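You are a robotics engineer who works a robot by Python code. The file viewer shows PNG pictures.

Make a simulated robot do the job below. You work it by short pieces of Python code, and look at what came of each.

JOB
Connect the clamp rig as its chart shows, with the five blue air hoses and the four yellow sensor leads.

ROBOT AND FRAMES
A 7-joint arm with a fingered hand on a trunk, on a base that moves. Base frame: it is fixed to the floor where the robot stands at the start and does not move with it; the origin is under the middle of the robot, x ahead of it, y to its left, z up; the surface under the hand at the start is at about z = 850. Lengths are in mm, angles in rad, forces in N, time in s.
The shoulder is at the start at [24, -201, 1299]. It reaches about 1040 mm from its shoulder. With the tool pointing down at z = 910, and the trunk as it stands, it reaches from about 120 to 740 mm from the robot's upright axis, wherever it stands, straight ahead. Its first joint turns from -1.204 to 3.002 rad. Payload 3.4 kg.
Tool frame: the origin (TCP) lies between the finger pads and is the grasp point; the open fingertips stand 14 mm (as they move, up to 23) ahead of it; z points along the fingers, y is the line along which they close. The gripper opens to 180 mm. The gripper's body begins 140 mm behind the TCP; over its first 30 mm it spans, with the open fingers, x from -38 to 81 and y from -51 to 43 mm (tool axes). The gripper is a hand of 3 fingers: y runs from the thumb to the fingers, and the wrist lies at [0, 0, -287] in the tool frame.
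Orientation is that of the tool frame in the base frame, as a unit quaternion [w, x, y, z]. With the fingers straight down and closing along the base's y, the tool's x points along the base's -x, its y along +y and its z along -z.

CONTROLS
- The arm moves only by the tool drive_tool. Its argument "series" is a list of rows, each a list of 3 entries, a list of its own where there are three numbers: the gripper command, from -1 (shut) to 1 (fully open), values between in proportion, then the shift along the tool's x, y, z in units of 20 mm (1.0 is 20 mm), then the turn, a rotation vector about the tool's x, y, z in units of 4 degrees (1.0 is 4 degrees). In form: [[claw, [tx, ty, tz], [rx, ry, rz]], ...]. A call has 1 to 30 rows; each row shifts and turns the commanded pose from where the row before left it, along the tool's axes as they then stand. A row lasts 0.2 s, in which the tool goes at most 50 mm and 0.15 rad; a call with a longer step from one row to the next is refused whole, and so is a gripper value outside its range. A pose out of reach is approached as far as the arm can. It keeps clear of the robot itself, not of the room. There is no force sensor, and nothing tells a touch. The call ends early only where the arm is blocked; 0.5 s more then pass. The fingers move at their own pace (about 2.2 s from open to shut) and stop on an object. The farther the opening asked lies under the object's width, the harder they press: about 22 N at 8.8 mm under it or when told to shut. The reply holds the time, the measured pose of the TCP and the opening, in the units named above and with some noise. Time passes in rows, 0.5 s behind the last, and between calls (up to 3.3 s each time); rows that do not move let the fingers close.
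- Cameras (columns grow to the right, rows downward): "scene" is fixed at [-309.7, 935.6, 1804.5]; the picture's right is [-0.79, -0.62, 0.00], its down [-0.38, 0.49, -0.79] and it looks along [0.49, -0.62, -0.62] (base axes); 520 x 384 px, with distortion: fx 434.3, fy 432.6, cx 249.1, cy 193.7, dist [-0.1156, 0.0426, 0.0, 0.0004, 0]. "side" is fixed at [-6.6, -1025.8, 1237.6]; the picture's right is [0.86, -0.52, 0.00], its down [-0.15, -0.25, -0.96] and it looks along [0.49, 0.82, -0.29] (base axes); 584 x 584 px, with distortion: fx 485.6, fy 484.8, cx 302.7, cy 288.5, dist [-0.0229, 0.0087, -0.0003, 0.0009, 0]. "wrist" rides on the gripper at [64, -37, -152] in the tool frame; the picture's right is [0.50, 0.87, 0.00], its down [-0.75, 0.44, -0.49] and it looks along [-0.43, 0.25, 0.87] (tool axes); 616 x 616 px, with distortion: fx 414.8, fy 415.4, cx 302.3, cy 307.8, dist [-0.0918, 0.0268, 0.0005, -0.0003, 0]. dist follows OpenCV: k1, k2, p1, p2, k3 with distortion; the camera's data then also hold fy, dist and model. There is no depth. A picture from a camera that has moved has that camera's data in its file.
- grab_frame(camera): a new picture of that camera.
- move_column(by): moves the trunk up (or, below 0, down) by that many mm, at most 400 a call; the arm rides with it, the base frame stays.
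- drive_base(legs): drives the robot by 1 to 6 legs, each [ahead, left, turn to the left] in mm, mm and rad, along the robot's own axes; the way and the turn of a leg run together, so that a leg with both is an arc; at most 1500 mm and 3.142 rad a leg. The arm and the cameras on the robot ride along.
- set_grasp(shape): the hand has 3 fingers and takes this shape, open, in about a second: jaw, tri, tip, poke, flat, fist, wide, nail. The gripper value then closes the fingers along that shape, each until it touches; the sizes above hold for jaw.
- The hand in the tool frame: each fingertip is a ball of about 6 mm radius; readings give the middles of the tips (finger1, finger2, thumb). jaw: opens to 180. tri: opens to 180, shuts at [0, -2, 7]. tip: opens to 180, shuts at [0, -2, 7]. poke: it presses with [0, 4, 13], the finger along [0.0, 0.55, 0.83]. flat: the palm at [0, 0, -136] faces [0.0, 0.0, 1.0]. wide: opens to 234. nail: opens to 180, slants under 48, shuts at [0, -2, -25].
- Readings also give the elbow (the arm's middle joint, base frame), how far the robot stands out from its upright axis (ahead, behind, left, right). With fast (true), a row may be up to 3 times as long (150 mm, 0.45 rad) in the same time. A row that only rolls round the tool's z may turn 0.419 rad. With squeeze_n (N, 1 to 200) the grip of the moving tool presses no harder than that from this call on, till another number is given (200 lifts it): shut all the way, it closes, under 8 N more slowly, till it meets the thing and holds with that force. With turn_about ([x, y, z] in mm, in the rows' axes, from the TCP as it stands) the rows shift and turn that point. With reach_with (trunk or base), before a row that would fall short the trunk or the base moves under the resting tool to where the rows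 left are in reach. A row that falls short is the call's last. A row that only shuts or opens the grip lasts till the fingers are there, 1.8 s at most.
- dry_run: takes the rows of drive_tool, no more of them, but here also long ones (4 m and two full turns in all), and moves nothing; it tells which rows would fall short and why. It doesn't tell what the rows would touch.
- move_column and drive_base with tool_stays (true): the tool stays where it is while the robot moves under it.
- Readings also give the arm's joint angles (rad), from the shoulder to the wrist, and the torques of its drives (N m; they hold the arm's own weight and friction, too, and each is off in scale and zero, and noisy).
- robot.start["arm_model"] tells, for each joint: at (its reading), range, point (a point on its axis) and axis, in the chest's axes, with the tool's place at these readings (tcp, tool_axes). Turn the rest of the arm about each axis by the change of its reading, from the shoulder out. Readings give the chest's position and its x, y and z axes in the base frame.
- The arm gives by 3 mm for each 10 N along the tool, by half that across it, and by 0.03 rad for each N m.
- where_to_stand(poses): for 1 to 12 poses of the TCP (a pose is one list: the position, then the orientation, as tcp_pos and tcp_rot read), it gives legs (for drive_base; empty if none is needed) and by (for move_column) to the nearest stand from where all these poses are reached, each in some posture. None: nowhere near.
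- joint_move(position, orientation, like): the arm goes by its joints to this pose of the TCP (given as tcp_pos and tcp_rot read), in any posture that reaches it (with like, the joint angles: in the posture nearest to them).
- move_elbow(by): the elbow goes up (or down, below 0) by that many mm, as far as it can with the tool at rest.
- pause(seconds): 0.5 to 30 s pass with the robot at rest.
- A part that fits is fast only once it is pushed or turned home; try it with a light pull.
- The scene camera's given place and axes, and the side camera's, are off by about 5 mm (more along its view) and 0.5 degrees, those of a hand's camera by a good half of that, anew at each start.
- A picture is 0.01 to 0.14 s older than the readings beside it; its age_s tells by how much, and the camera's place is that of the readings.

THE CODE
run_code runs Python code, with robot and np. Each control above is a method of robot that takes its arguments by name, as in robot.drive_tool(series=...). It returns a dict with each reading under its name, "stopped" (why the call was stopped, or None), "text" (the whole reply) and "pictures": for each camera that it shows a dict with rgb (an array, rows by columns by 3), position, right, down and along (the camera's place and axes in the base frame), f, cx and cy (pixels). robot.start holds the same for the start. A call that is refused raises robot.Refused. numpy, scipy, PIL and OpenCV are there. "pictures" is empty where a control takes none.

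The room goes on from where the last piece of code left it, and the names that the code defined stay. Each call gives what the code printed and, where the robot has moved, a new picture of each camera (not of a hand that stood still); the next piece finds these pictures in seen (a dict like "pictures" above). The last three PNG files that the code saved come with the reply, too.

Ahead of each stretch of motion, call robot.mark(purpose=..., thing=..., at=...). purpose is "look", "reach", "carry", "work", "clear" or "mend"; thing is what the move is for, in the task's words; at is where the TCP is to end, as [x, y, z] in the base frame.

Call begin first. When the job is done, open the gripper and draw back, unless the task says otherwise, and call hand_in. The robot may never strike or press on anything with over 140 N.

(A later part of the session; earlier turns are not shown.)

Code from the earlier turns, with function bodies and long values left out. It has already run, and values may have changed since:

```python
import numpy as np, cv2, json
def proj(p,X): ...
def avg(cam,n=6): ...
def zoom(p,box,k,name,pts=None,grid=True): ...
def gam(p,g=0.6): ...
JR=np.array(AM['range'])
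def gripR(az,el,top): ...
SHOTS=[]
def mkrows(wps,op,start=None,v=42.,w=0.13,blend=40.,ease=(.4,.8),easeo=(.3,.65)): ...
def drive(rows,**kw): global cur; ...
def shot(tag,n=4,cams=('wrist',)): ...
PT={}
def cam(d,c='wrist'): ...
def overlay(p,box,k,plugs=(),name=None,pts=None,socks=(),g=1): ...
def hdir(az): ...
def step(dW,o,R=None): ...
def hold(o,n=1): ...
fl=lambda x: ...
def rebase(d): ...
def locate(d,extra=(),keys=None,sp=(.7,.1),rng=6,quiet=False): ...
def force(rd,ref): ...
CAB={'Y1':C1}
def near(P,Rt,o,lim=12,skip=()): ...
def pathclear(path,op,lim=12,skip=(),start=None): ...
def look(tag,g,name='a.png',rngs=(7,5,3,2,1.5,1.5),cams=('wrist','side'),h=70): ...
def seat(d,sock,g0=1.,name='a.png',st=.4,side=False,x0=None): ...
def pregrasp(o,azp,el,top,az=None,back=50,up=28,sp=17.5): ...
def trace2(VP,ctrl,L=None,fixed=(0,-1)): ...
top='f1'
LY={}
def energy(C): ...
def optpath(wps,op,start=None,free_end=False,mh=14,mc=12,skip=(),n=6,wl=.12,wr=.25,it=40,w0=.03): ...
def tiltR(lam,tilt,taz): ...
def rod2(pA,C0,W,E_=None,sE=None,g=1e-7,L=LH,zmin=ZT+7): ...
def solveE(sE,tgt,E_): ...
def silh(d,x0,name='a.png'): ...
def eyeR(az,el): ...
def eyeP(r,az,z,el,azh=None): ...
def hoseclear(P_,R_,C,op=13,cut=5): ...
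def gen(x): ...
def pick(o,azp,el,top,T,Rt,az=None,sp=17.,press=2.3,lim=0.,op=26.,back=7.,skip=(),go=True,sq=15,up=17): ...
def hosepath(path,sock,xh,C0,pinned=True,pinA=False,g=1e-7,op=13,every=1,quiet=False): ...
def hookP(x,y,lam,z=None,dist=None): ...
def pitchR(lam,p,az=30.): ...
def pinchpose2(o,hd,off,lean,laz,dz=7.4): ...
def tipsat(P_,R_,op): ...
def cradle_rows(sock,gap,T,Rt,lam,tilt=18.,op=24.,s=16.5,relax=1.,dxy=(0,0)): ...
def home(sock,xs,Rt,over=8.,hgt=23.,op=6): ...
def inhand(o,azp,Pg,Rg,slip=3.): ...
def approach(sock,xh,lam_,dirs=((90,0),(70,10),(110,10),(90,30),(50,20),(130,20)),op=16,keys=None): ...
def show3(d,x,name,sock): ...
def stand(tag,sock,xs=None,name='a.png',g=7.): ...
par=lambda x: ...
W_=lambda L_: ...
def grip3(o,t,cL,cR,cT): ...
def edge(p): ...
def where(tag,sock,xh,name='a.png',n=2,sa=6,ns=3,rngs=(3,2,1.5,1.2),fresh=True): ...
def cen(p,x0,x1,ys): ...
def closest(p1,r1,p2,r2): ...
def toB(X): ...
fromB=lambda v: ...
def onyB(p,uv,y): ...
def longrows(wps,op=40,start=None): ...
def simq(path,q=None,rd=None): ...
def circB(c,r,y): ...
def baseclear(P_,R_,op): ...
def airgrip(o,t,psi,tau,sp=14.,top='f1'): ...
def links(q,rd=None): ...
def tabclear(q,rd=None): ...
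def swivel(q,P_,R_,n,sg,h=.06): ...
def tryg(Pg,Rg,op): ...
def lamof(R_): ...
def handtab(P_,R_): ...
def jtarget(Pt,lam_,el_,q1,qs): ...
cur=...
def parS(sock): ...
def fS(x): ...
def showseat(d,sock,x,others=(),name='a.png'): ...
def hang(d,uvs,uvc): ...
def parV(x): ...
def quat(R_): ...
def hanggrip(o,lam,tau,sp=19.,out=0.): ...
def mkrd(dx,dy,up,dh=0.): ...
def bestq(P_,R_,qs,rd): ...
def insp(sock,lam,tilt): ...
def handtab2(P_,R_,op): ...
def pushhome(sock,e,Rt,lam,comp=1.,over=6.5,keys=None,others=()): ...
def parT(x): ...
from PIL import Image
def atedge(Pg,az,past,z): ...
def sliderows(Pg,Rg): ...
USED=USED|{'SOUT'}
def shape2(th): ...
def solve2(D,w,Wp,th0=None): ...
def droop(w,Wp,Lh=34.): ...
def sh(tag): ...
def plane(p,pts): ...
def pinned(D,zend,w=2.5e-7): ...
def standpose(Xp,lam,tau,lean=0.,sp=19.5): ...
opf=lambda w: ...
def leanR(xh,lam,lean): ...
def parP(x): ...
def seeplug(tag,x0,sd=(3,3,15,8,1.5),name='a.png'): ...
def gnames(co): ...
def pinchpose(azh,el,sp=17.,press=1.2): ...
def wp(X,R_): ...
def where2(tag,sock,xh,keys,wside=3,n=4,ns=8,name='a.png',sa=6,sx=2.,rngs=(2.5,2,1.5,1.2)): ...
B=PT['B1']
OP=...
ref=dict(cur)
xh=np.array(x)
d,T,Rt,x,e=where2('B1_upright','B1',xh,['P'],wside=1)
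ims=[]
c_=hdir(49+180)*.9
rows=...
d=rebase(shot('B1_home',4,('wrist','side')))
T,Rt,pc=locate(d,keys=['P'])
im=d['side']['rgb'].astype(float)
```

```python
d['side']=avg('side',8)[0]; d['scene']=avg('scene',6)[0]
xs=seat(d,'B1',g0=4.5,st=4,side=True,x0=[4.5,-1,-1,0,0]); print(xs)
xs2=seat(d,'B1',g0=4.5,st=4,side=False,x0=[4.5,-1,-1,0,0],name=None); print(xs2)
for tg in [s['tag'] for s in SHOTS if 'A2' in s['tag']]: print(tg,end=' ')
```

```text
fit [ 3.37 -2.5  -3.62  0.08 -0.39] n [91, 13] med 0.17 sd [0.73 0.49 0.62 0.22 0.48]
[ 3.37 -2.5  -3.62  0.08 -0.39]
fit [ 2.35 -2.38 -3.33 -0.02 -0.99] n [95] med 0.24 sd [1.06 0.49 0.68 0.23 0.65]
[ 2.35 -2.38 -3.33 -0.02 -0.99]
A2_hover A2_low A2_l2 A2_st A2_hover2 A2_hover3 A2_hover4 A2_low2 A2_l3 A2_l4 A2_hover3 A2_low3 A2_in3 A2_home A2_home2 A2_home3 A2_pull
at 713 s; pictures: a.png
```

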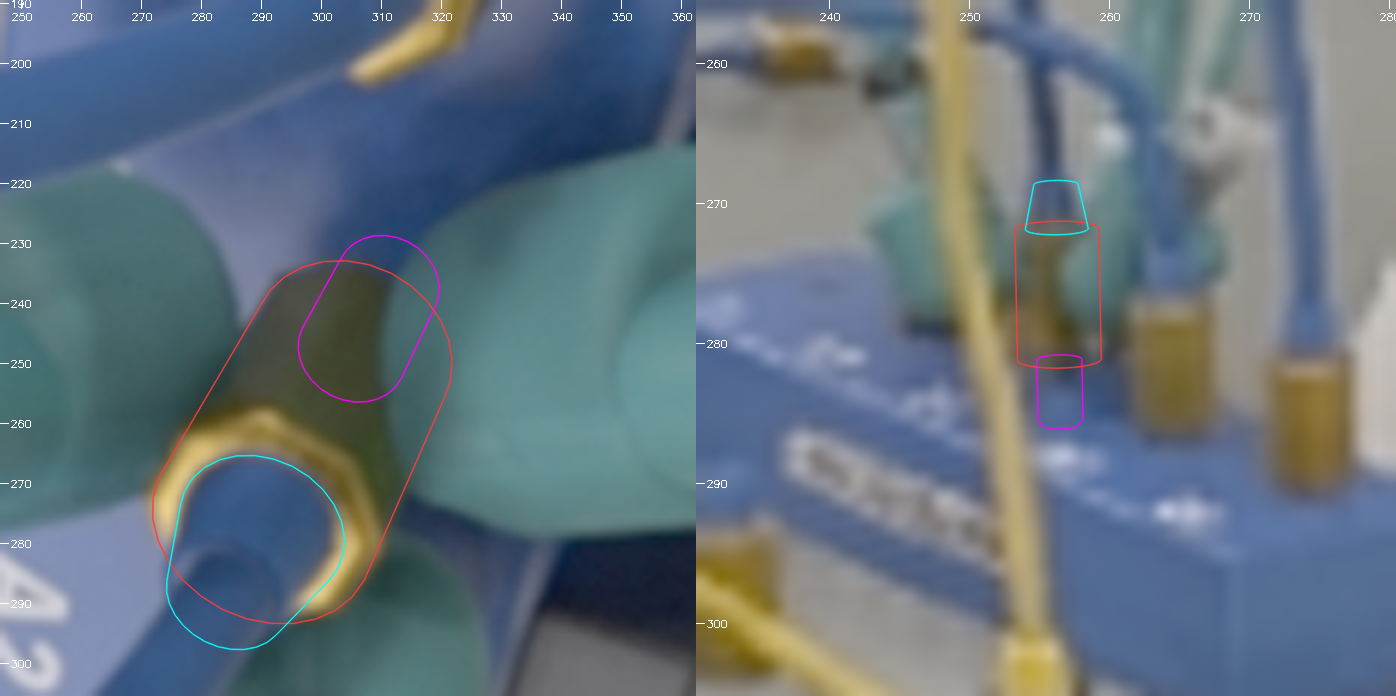

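```python
import linecache
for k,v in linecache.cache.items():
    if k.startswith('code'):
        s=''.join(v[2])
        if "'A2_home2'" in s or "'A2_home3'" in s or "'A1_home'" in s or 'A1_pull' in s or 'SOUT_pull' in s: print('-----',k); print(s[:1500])
for tg in ('A2_in3','A2_home','A2_home2','A2_home3','A2_pull'):
    dd=sh(tg); print(tg,np.round(dd['Tl']+np.array(dd['rd']['fingertips'])@dd['Rl'].T-PT['A2'],1).tolist() if 'Tl' in dd else '', force(dd['rd'],sh('A2_low3')['rd']))
```

```text
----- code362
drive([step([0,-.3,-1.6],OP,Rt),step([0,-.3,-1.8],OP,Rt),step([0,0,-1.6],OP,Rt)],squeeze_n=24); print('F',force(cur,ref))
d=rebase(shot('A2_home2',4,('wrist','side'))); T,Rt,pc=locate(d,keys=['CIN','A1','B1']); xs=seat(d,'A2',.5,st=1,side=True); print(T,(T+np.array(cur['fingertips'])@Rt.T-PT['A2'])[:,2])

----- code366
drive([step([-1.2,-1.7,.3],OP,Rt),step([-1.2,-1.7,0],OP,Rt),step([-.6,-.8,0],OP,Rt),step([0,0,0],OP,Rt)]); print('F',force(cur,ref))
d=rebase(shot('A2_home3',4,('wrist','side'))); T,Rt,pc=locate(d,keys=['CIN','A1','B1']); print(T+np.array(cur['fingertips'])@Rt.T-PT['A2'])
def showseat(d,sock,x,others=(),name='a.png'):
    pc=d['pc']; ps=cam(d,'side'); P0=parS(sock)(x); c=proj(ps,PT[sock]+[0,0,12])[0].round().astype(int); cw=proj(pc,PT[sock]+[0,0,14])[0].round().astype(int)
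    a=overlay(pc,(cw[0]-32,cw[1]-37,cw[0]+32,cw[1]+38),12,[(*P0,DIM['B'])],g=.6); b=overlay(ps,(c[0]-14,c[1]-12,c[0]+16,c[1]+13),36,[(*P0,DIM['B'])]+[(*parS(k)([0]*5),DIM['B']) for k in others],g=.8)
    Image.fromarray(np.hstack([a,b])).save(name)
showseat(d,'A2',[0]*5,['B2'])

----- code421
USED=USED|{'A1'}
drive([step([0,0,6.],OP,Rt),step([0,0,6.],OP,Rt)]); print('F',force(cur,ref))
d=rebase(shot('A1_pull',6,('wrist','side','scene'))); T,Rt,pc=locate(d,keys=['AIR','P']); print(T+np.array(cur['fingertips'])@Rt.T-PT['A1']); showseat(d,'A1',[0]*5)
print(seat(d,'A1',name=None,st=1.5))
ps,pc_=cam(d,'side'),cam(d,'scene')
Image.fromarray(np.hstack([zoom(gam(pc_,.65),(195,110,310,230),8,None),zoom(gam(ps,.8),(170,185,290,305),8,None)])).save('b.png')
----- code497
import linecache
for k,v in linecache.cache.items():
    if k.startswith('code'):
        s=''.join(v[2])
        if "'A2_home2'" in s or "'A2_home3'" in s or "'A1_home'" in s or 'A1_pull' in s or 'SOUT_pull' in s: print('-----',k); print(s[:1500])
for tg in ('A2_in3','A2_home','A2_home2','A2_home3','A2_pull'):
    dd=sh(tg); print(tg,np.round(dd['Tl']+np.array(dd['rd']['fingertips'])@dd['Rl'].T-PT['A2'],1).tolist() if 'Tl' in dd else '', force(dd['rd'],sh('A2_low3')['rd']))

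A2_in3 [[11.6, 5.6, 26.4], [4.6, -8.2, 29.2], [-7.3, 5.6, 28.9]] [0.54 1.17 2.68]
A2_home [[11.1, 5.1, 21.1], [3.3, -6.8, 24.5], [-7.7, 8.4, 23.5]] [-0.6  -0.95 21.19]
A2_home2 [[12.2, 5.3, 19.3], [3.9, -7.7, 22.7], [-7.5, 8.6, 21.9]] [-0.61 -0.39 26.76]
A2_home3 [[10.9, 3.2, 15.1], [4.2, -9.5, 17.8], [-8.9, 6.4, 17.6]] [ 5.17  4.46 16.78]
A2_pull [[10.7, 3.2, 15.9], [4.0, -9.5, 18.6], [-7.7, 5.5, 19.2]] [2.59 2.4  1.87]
at 713 s; pictures: none, as the robot has not moved
```

```python
drive([step([-.65,-.9,0],OP,Rt),step([-.65,-.9,-.8],OP,Rt),step([-.4,-.6,-1.2],OP,Rt)]); print('F',force(cur,ref))
d=rebase(shot('B1_home2',4,('wrist','side'))); d['side']=avg('side',8)[0]; T,Rt,pc=locate(d,keys=['P']); print(T+np.array(cur['fingertips'])@Rt.T-B); showseat(d,'B1',[0]*5,['A1','A2'])
im=d['side']['rgb'].astype(float); print(np.round((im[266:288,254:258,0]-im[266:288,254:258,2])).astype(int).T)
print(seat(d,'B1',g0=1,st=3,side=True,name=None))
```

```text
t 714.1 stopped None tcp [491.4, 26.8, 914.5] [0.03, 0.759, 0.625, -0.18] open 19.8 tips [[9.1, 6.9, 6.0], [-6.8, 5.3, 4.7], [-0.3, -11.8, 4.5]]
   q [1.456, 0.733, -1.763, 1.086, -1.607, 1.646, -2.309] tq [12.88, 4.07, 2.41, 0.87, -0.34, 0.51, 0.17] elbow [301.8, -120.3, 1285.7] chest [-124.3, 209.0, 1331.0]
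F [ 3.88  4.16 14.75]
locate ['P'] shift [ 0.43 -0.42  0.04] turn [-0.02  0.01  0.01] res [[0.0, 0.0]]
[[ 9.63  5.83  7.91]
 [ 5.94 -8.37 14.37]
 [-9.41  1.5  15.58]]
[[ -8  -6  -6  -9 -14 -20 -19  -9   1   4   2   3   9  19  27  30  26  15   6   5  14  25]
 [-19 -19 -20 -25 -34 -39 -33 -12  12  22  19  17  20  27  32  31  17  -9 -32 -41 -36 -25]
 [-20 -20 -23 -30 -41 -48 -41 -15  13  23  18  14  16  23  29  28  13 -16 -46 -60 -60 -48]
 [ -7  -9 -13 -20 -31 -39 -36 -16   3   5  -3  -7  -5   4  15  19   7 -20 -48 -63 -65 -56]]
fit [-0.5  -2.19 -2.19  0.19 -0.08] n [86, 16] med 0.16 sd [0.66 0.44 0.58 0.18 0.43]
[-0.5  -2.19 -2.19  0.19 -0.08]
at 714 s; pictures: scene, wrist, side, a.png
```

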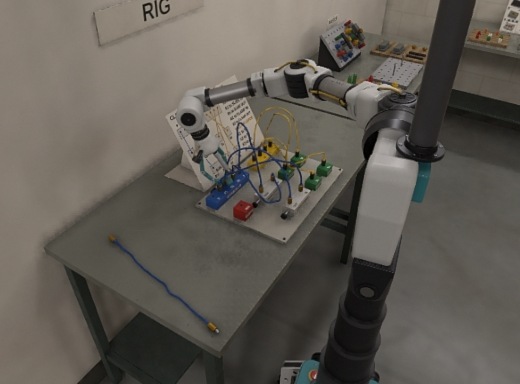

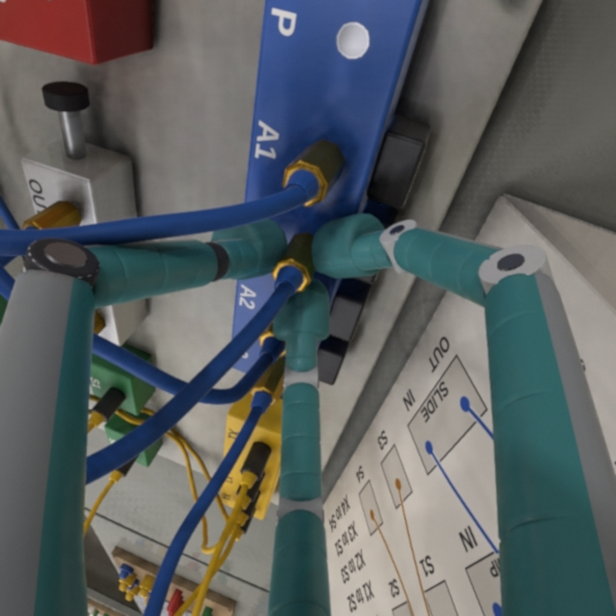

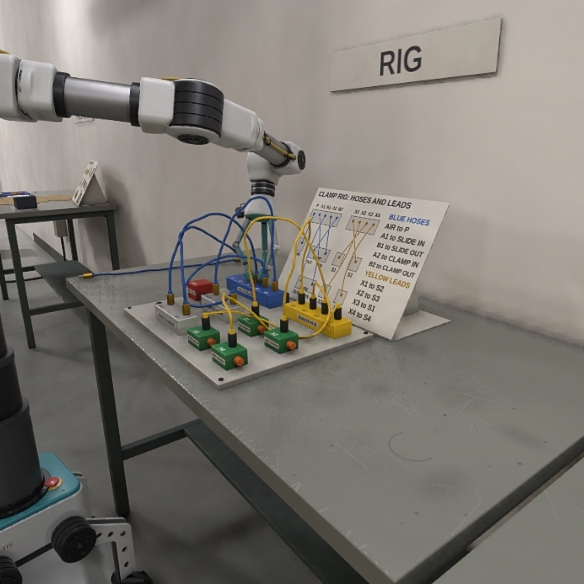

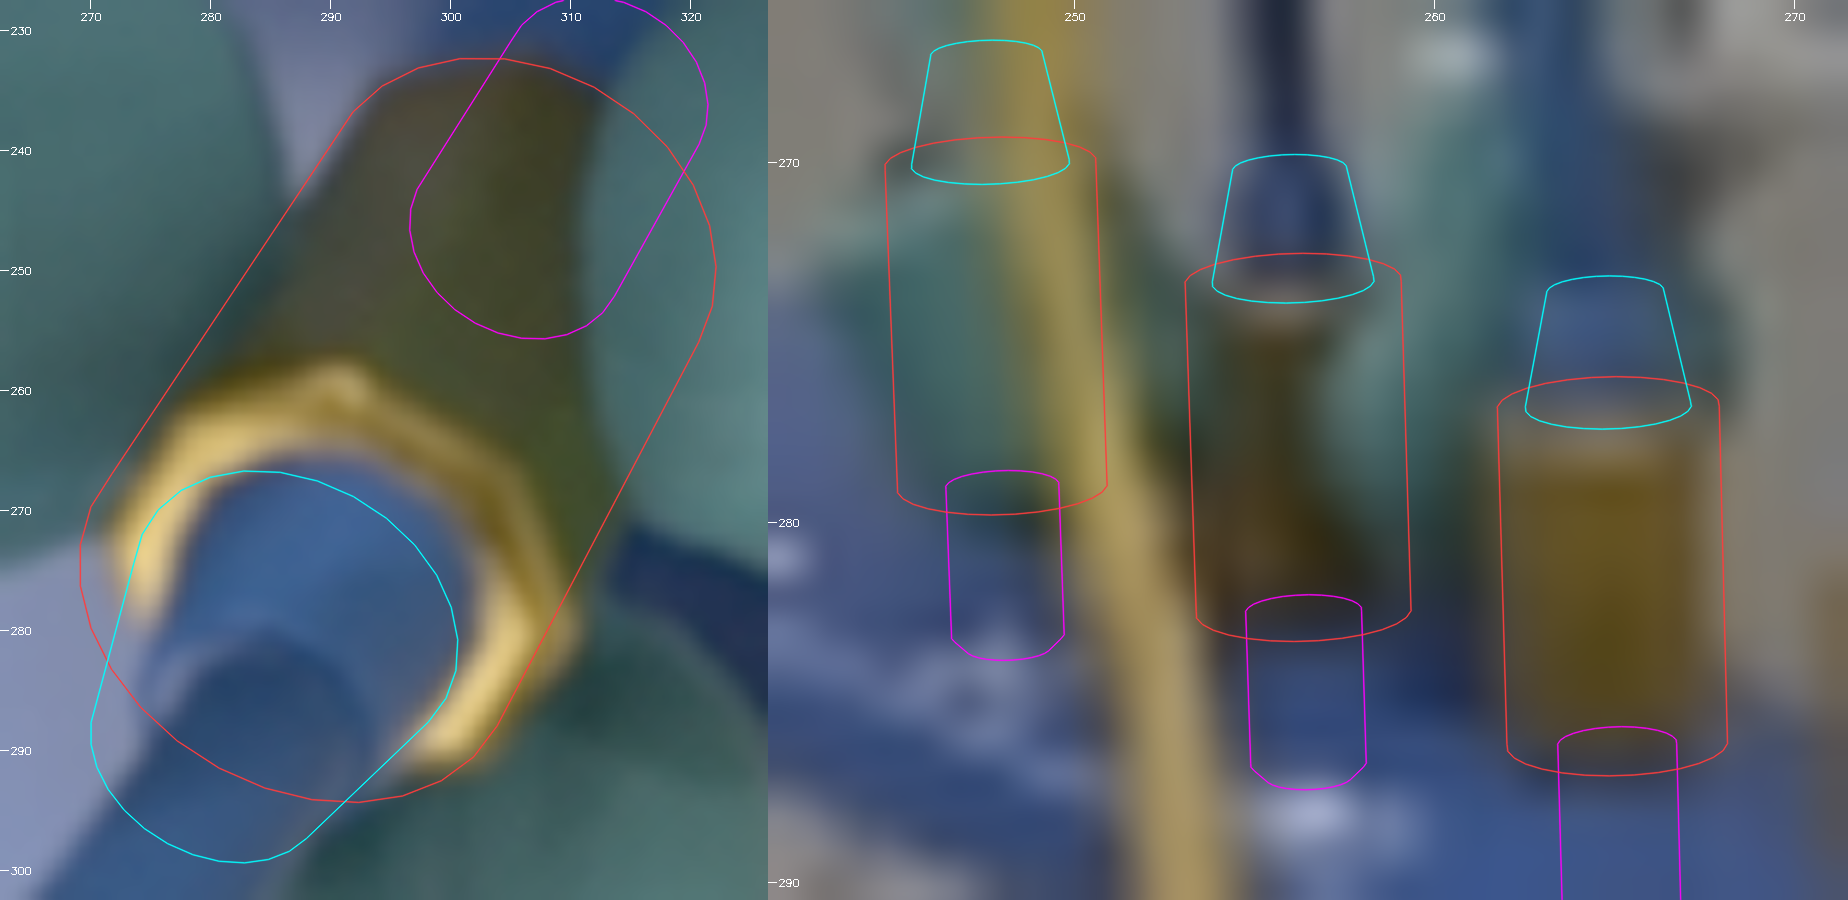

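```python
USED=USED|{'B1'}
robot.mark(purpose='work',thing='blue hose plug in B1, light pull test',at=[491,27,917])
drive([step([.7,1.,5.5],OP,Rt),step([.3,.4,5.],OP,Rt)]); print('F',force(cur,ref))
d=rebase(shot('B1_pull',6,('wrist','side','scene'))); T,Rt,pc=locate(d,keys=['P']); print(T+np.array(cur['fingertips'])@Rt.T-B); showseat(d,'B1',[0]*5,['A1','A2'])
im=d['side']['rgb'].astype(float); print(np.round((im[266:288,254:258,0]-im[266:288,254:258,2])).astype(int).T)
print(seat(d,'B1',name=None,st=2,side=True))
ps,pc_=cam(d,'side'),cam(d,'scene')
Image.fromarray(np.hstack([zoom(gam(pc_,.65),(195,110,310,230),8,None),zoom(gam(ps,.8),(170,185,290,305),8,None)])).save('b.png')
```

```text
t 714.8 stopped None tcp [491.5, 27.9, 915.8] [0.031, 0.76, 0.624, -0.183] open 19.6 tips [[8.9, 6.9, 5.6], [-7.0, 6.3, 5.3], [-0.3, -11.8, 4.5]]
   q [1.461, 0.737, -1.763, 1.096, -1.607, 1.653, -2.302] tq [23.85, 4.42, 7.19, 0.61, 0.25, 2.07, 0.11] elbow [301.7, -120.0, 1289.4] chest [-122.5, 208.6, 1329.5]
F [ 2.36  3.88 -4.41]
locate ['P'] shift [ 0.03 -1.08  0.28] turn [-0.05 -0.02 -0.01] res [[-0.0, 0.0]]
[[ 9.5   5.38 10.21]
 [ 6.55 -9.29 15.63]
 [-9.58  1.17 17.53]]
[[ -6  -4  -4  -7 -13 -19 -20 -13  -4  -1  -2   2  11  23  31  34  30  16   5   3  11  24]
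 [-21 -19 -19 -24 -32 -37 -32 -15   7  16  15  17  22  29  35  33  20  -6 -30 -41 -37 -24]
 [-24 -25 -26 -31 -40 -46 -40 -17   8  17  16  14  19  26  31  29  14 -16 -44 -59 -58 -48]
 [-12 -14 -17 -22 -32 -39 -36 -18   0   3  -3  -4   0   9  17  18   7 -20 -48 -63 -64 -55]]
fit [-0.27 -2.22 -1.45  0.24 -0.22] n [87, 14] med 0.23 sd [0.56 0.42 0.61 0.16 0.36]
[-0.27 -2.22 -1.45  0.24 -0.22]
at 715 s; pictures: scene, wrist, side, a.png, b.png
```

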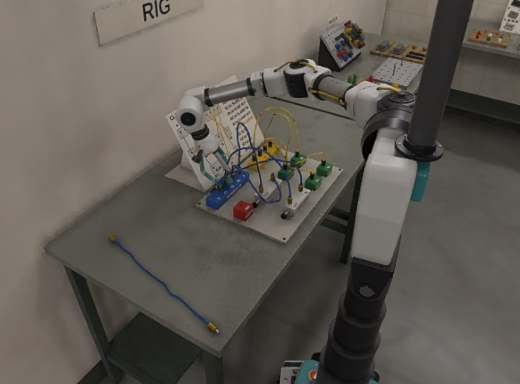

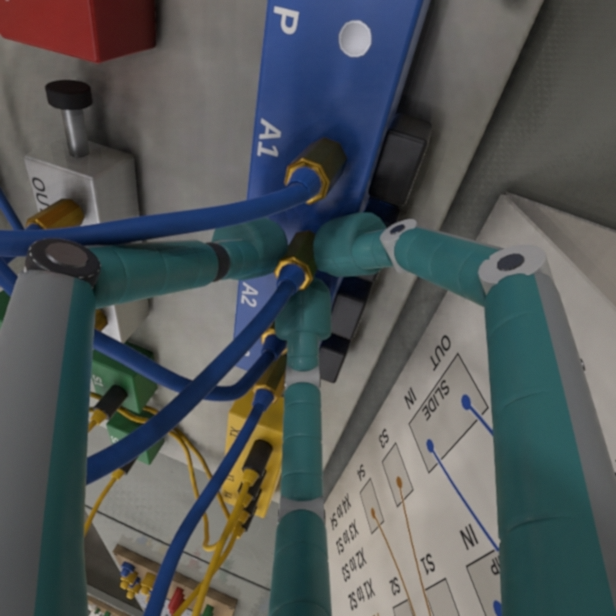

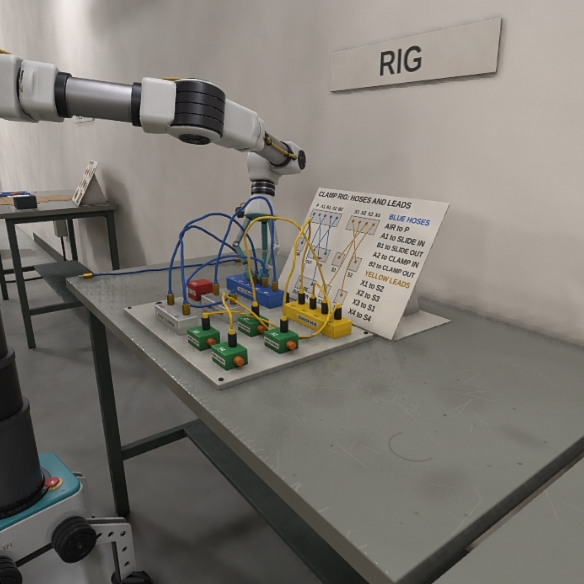

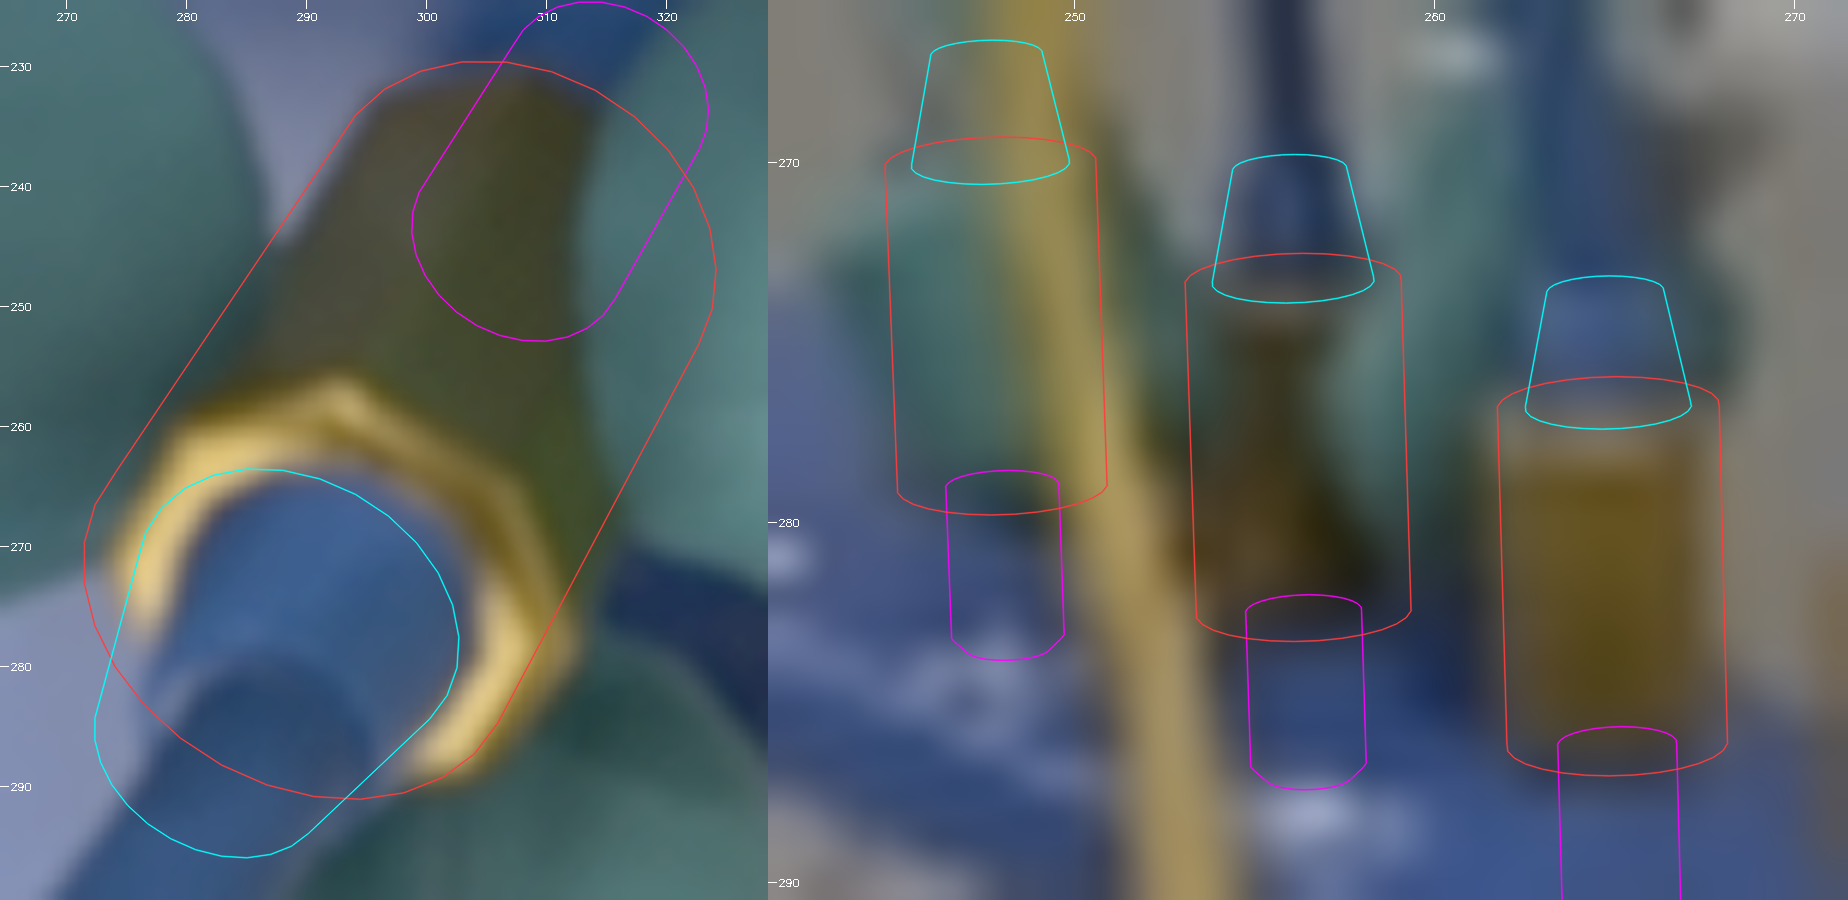

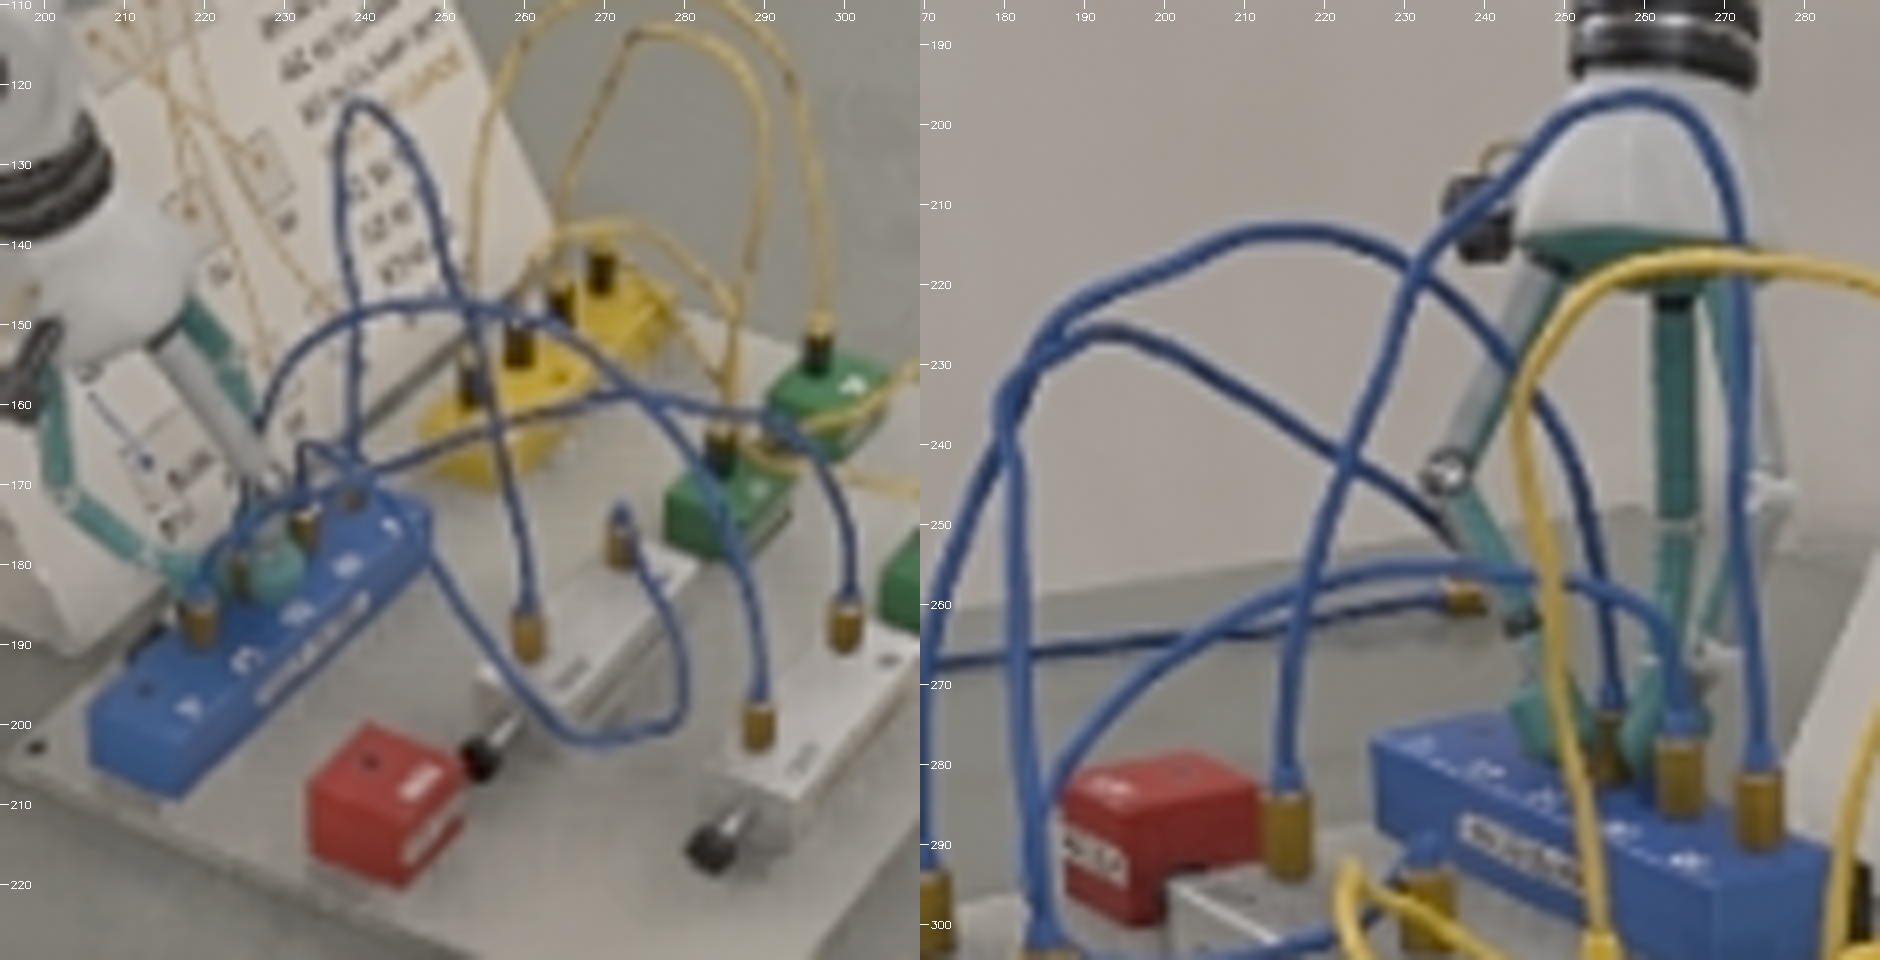

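```python
C_=[(224.5,169),(226,163),(229,156),(235,150.5),(243,148),(252,147.5),(262,150),(270,155),(278,162),(285,172),(288.5,183),(289.5,194)]
S_=[(255.5,268),(254.5,255),(251,242),(246,233),(240,225),(232,218.5),(222,214),(214,213.7),(205,217),(195,221),(188,225),(181,235),(176,245),(172,257),(170,270),(169.5,285)]
CAB['H4']=trace2([(pc_,C_),(ps,S_)],[B+[0,0,31.6],(482,24,985),(455,18,1045),(400,5,1075),(340,-8,1070),(290,-18,1035),(263,-23,975),PT['SOUT']+[0,0,31.6]],L=425); print(CAB['H4'][::10].round().tolist()); print(CAB['H3'][::10].round().tolist())
o=fl(LY['H5n'])[0]; Ppre,Rg,Pg=pregrasp(o,171.5,50,top); print(Ppre,Pg)
T0_=T+[.3,.5,1.]
for w1,w2 in[((9,3,34),(525,45,985)),((12,3,34),(530,50,980)),((14,4,34),(533,62,980))]:
    W=[(T0_+w1,Rt),(w2,gripR(45,108,top)),((510,170,1005),gripR(12,98,top)),((440,310,1005),gripR(-70,84,top)),((330,435,970),gripR(-150,63,top)),(Ppre,Rg)]
    rows=mkrows(W,30,start=(T0_,Rt),v=[20,34,46,46,46,30],w=.22,blend=[15,25,55,55,40],ease=(.6,)); cl=pathclear(mkrows.path,30,25,skip=('table',),start=(T0_,Rt)); print(len(rows),cl)
    res=simq(mkrows.path); Q=np.array([a[0] for a in res]); print(round(max(a[1] for a in res),1),res[-1][0].round(2),min(tabclear(a[0]) for a in res),np.minimum(Q-JR[:,0],JR[:,1]-Q).min(0).round(2))
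    print([ (j,near(*mkrows.path[j],30,10,skip=('table',))) for j in range(7)])
pre=[step([0,0,-1.],OP,Rt),step([0,0,0],30,Rt)]
print(robot.dry_run(series=pre+rows+longrows([(Pg,Rg)],26,start=(Ppre,Rg)))['text'])
```

```text
length 428.0 cost 14
[[489.0, 26.0, 928.0], [489.0, 30.0, 964.0], [480.0, 31.0, 999.0], [463.0, 29.0, 1030.0], [438.0, 24.0, 1056.0], [408.0, 16.0, 1073.0], [374.0, 7.0, 1078.0], [339.0, -1.0, 1071.0], [309.0, -8.0, 1054.0], [286.0, -14.0, 1028.0], [271.0, -19.0, 996.0], [262.0, -23.0, 960.0]]
[[485.0, 66.0, 928.0], [481.0, 59.0, 964.0], [469.0, 50.0, 996.0], [452.0, 36.0, 1024.0], [430.0, 18.0, 1045.0], [404.0, -3.0, 1059.0], [374.0, -23.0, 1065.0], [345.0, -41.0, 1060.0], [320.0, -60.0, 1044.0], [299.0, -77.0, 1020.0], [283.0, -91.0, 992.0], [271.0, -101.0, 960.0]]
[191.17 469.98 932.47] [159.38 474.73 866.17]
25 {'man': (5.5, 'f1d', 0), 'plugA2': (5.6, 'f2d', 0), 'plugA1': (18.5, 'f1d', 0), 'plugB1': (3.0, 'thd', 0), '~H2': (8.4, 'f2d', 0), '~H3': (-6.2, 'thm', 2), '~H4': (0.3, 'thd', 2)}
0.0 [ 1.21  0.16 -1.57  1.17 -1.19  1.49  2.4 ] (217, 11) [1.39 0.39 0.81 0.75 1.26 0.21 0.6 ]
[(0, {'plugB1': (3.0, 'thd'), '~H3': (4.9, 'thm'), '~H4': (7.9, 'thd'), 'plugA2': (8.3, 'f2d'), '~H2': (9.8, 'f2d')}), (1, {'~H3': (-1.4, 'thm'), '~H4': (3.0, 'thd')}), (2, {'~H3': (-0.1, 'thd'), '~H4': (6.5, 'thd')}), (3, {}), (4, {}), (5, {}), (6, {})]
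25 {'man': (5.4, 'f1d', 0), 'plugA2': (5.8, 'f2d', 0), 'plugA1': (18.9, 'f1d', 0), 'plugB1': (2.1, 'thd', 0), '~H2': (8.8, 'f2d', 0), '~H3': (-7.0, 'thm', 2), '~H4': (1.0, 'thd', 1)}
0.0 [ 1.21  0.16 -1.57  1.17 -1.19  1.49  2.4 ] (217, 11) [1.39 0.39 0.81 0.75 1.26 0.21 0.6 ]
[(0, {'plugB1': (2.1, 'thd'), '~H3': (4.3, 'thm'), '~H4': (7.0, 'thd'), 'plugA2': (8.6, 'f2d')}), (1, {'~H3': (-3.2, 'thm'), '~H4': (1.0, 'thd')}), (2, {'~H3': (2.3, 'thd')}), (3, {}), (4, {}), (5, {}), (6, {})]
26 {'man': (5.1, 'f1d', 0), 'plugA2': (6.0, 'f2d', 0), 'plugA1': (18.9, 'f1d', 0), 'plugB1': (1.7, 'thd', 0), '~H2': (9.1, 'f2d', 0), '~H3': (-6.0, 'thm', 2), '~H4': (0.7, 'thd', 1)}
0.0 [ 1.21  0.16 -1.57  1.17 -1.19  1.49  2.4 ] (217, 11) [1.39 0.38 0.81 0.75 1.26 0.21 0.6 ]
[(0, {'plugB1': (1.7, 'thd'), '~H3': (4.2, 'thm'), '~H4': (6.8, 'thd'), 'plugA2': (8.8, 'f2d')}), (1, {'~H3': (-3.2, 'thm'), '~H4': (0.7, 'thd'), 'plugB1': (8.7, 'thd')}), (2, {'~H3': (0.1, 'thd')}), (3, {}), (4, {}), (5, {}), (6, {})]
every row is in reach
fingertips at the last pose, as now bent (base frame): [[145.0, 475.0, 867.0], [157.0, 481.0, 857.0], [157.0, 461.0, 855.0]]
at 715 s; pictures: scene, wrist, side
```

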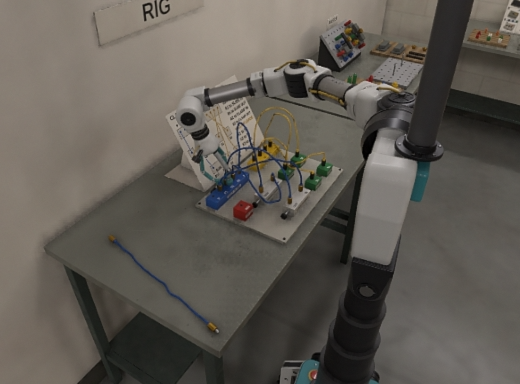

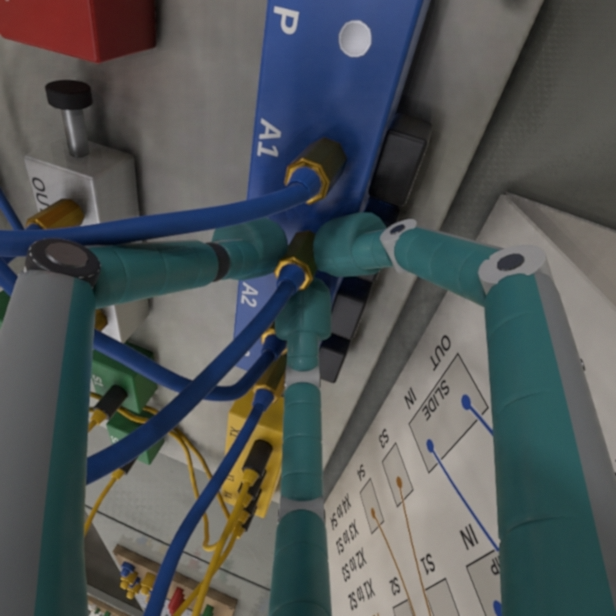

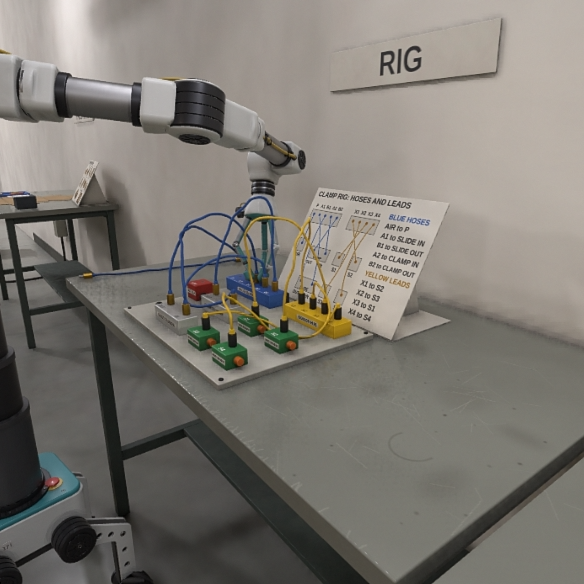

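```python
W=[(T0_+[10,4,34],Rt),((530,48,982),gripR(45,108,top)),((510,170,1005),gripR(12,98,top)),((440,310,1005),gripR(-70,84,top)),((330,435,970),gripR(-150,63,top)),(Ppre,Rg)]
rows=mkrows(W,30,start=(T0_,Rt),v=[18,30,46,46,46,30],w=.22,blend=[15,25,55,55,40],ease=(.6,)); cl=pathclear(mkrows.path,30,25,skip=('table',),start=(T0_,Rt)); print(len(rows),cl)
dr=robot.dry_run(series=pre+rows)['text']; print(dr)
if 'every row is in reach' in dr:
    robot.mark(purpose="clear",thing="blue air hose plug at B1",at=list(W[1][0])); drive(pre+rows[:4])
    robot.mark(purpose="reach",thing="near plug of the fifth blue air hose",at=Pg.tolist()); r=drive(rows[4:]+hold(30,1),fast=True)
    d,T,Rt,o,azp=look('H5n_pre',LY['H5n']); print(o,azp)
    dS=shot('after_B1',6,('side','scene')); ps,pc_=cam(dS,'side'),cam(dS,'scene')
    Image.fromarray(np.hstack([zoom(gam(pc_,.65),(195,110,310,230),8,None),zoom(gam(ps,.8),(160,195,290,315),8,None)])).save('b.png')
```

```text
26 {'man': (4.8, 'f1d', 0), 'plugA2': (5.6, 'f2d', 0), 'plugA1': (18.4, 'f1d', 0), 'plugB1': (2.9, 'thd', 0), '~H2': (8.5, 'f2d', 0), '~H3': (-7.8, 'thm', 2), '~H4': (0.6, 'thd', 2)}
every row is in reach
fingertips at the last pose, as now bent (base frame): [[176.0, 471.0, 933.0], [189.0, 476.0, 923.0], [189.0, 457.0, 922.0]]
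t 717.3 stopped None tcp [525.3, 57.1, 979.4] [0.021, 0.795, 0.586, -0.156] open 29.6 tips [[18.2, 11.1, 7.4], [-18.7, 11.3, 6.8], [-0.2, -21.6, 8.4]]
   q [1.538, 0.682, -1.712, 0.998, -1.567, 1.724, -2.253] tq [25.2, 0.99, 8.78, 0.34, 0.75, 0.11, 0.13] elbow [310.2, -99.2, 1316.3] chest [-123.1, 206.3, 1331.1]
t 723.2 stopped None tcp [186.4, 466.5, 927.8] [-0.326, -0.176, 0.923, 0.107] open 29.3 tips [[18.2, 11.1, 7.4], [-18.7, 11.3, 6.8], [-0.2, -21.6, 8.4]]
   q [1.229, 0.154, -1.604, 1.171, -1.166, 1.482, 2.416] tq [23.36, -0.99, 8.7, 3.29, 0.96, -0.06, 0.08] elbow [299.6, 94.9, 1191.2] chest [-123.4, 210.1, 1324.9]
fit [143.65 477.04 172.23] n [87] med 0.15 sd [0.15 0.19 0.65]
[143.65 477.04 858.22] 172.2255182300715
at 723 s; pictures: scene, wrist, side, a.png, b.png
```

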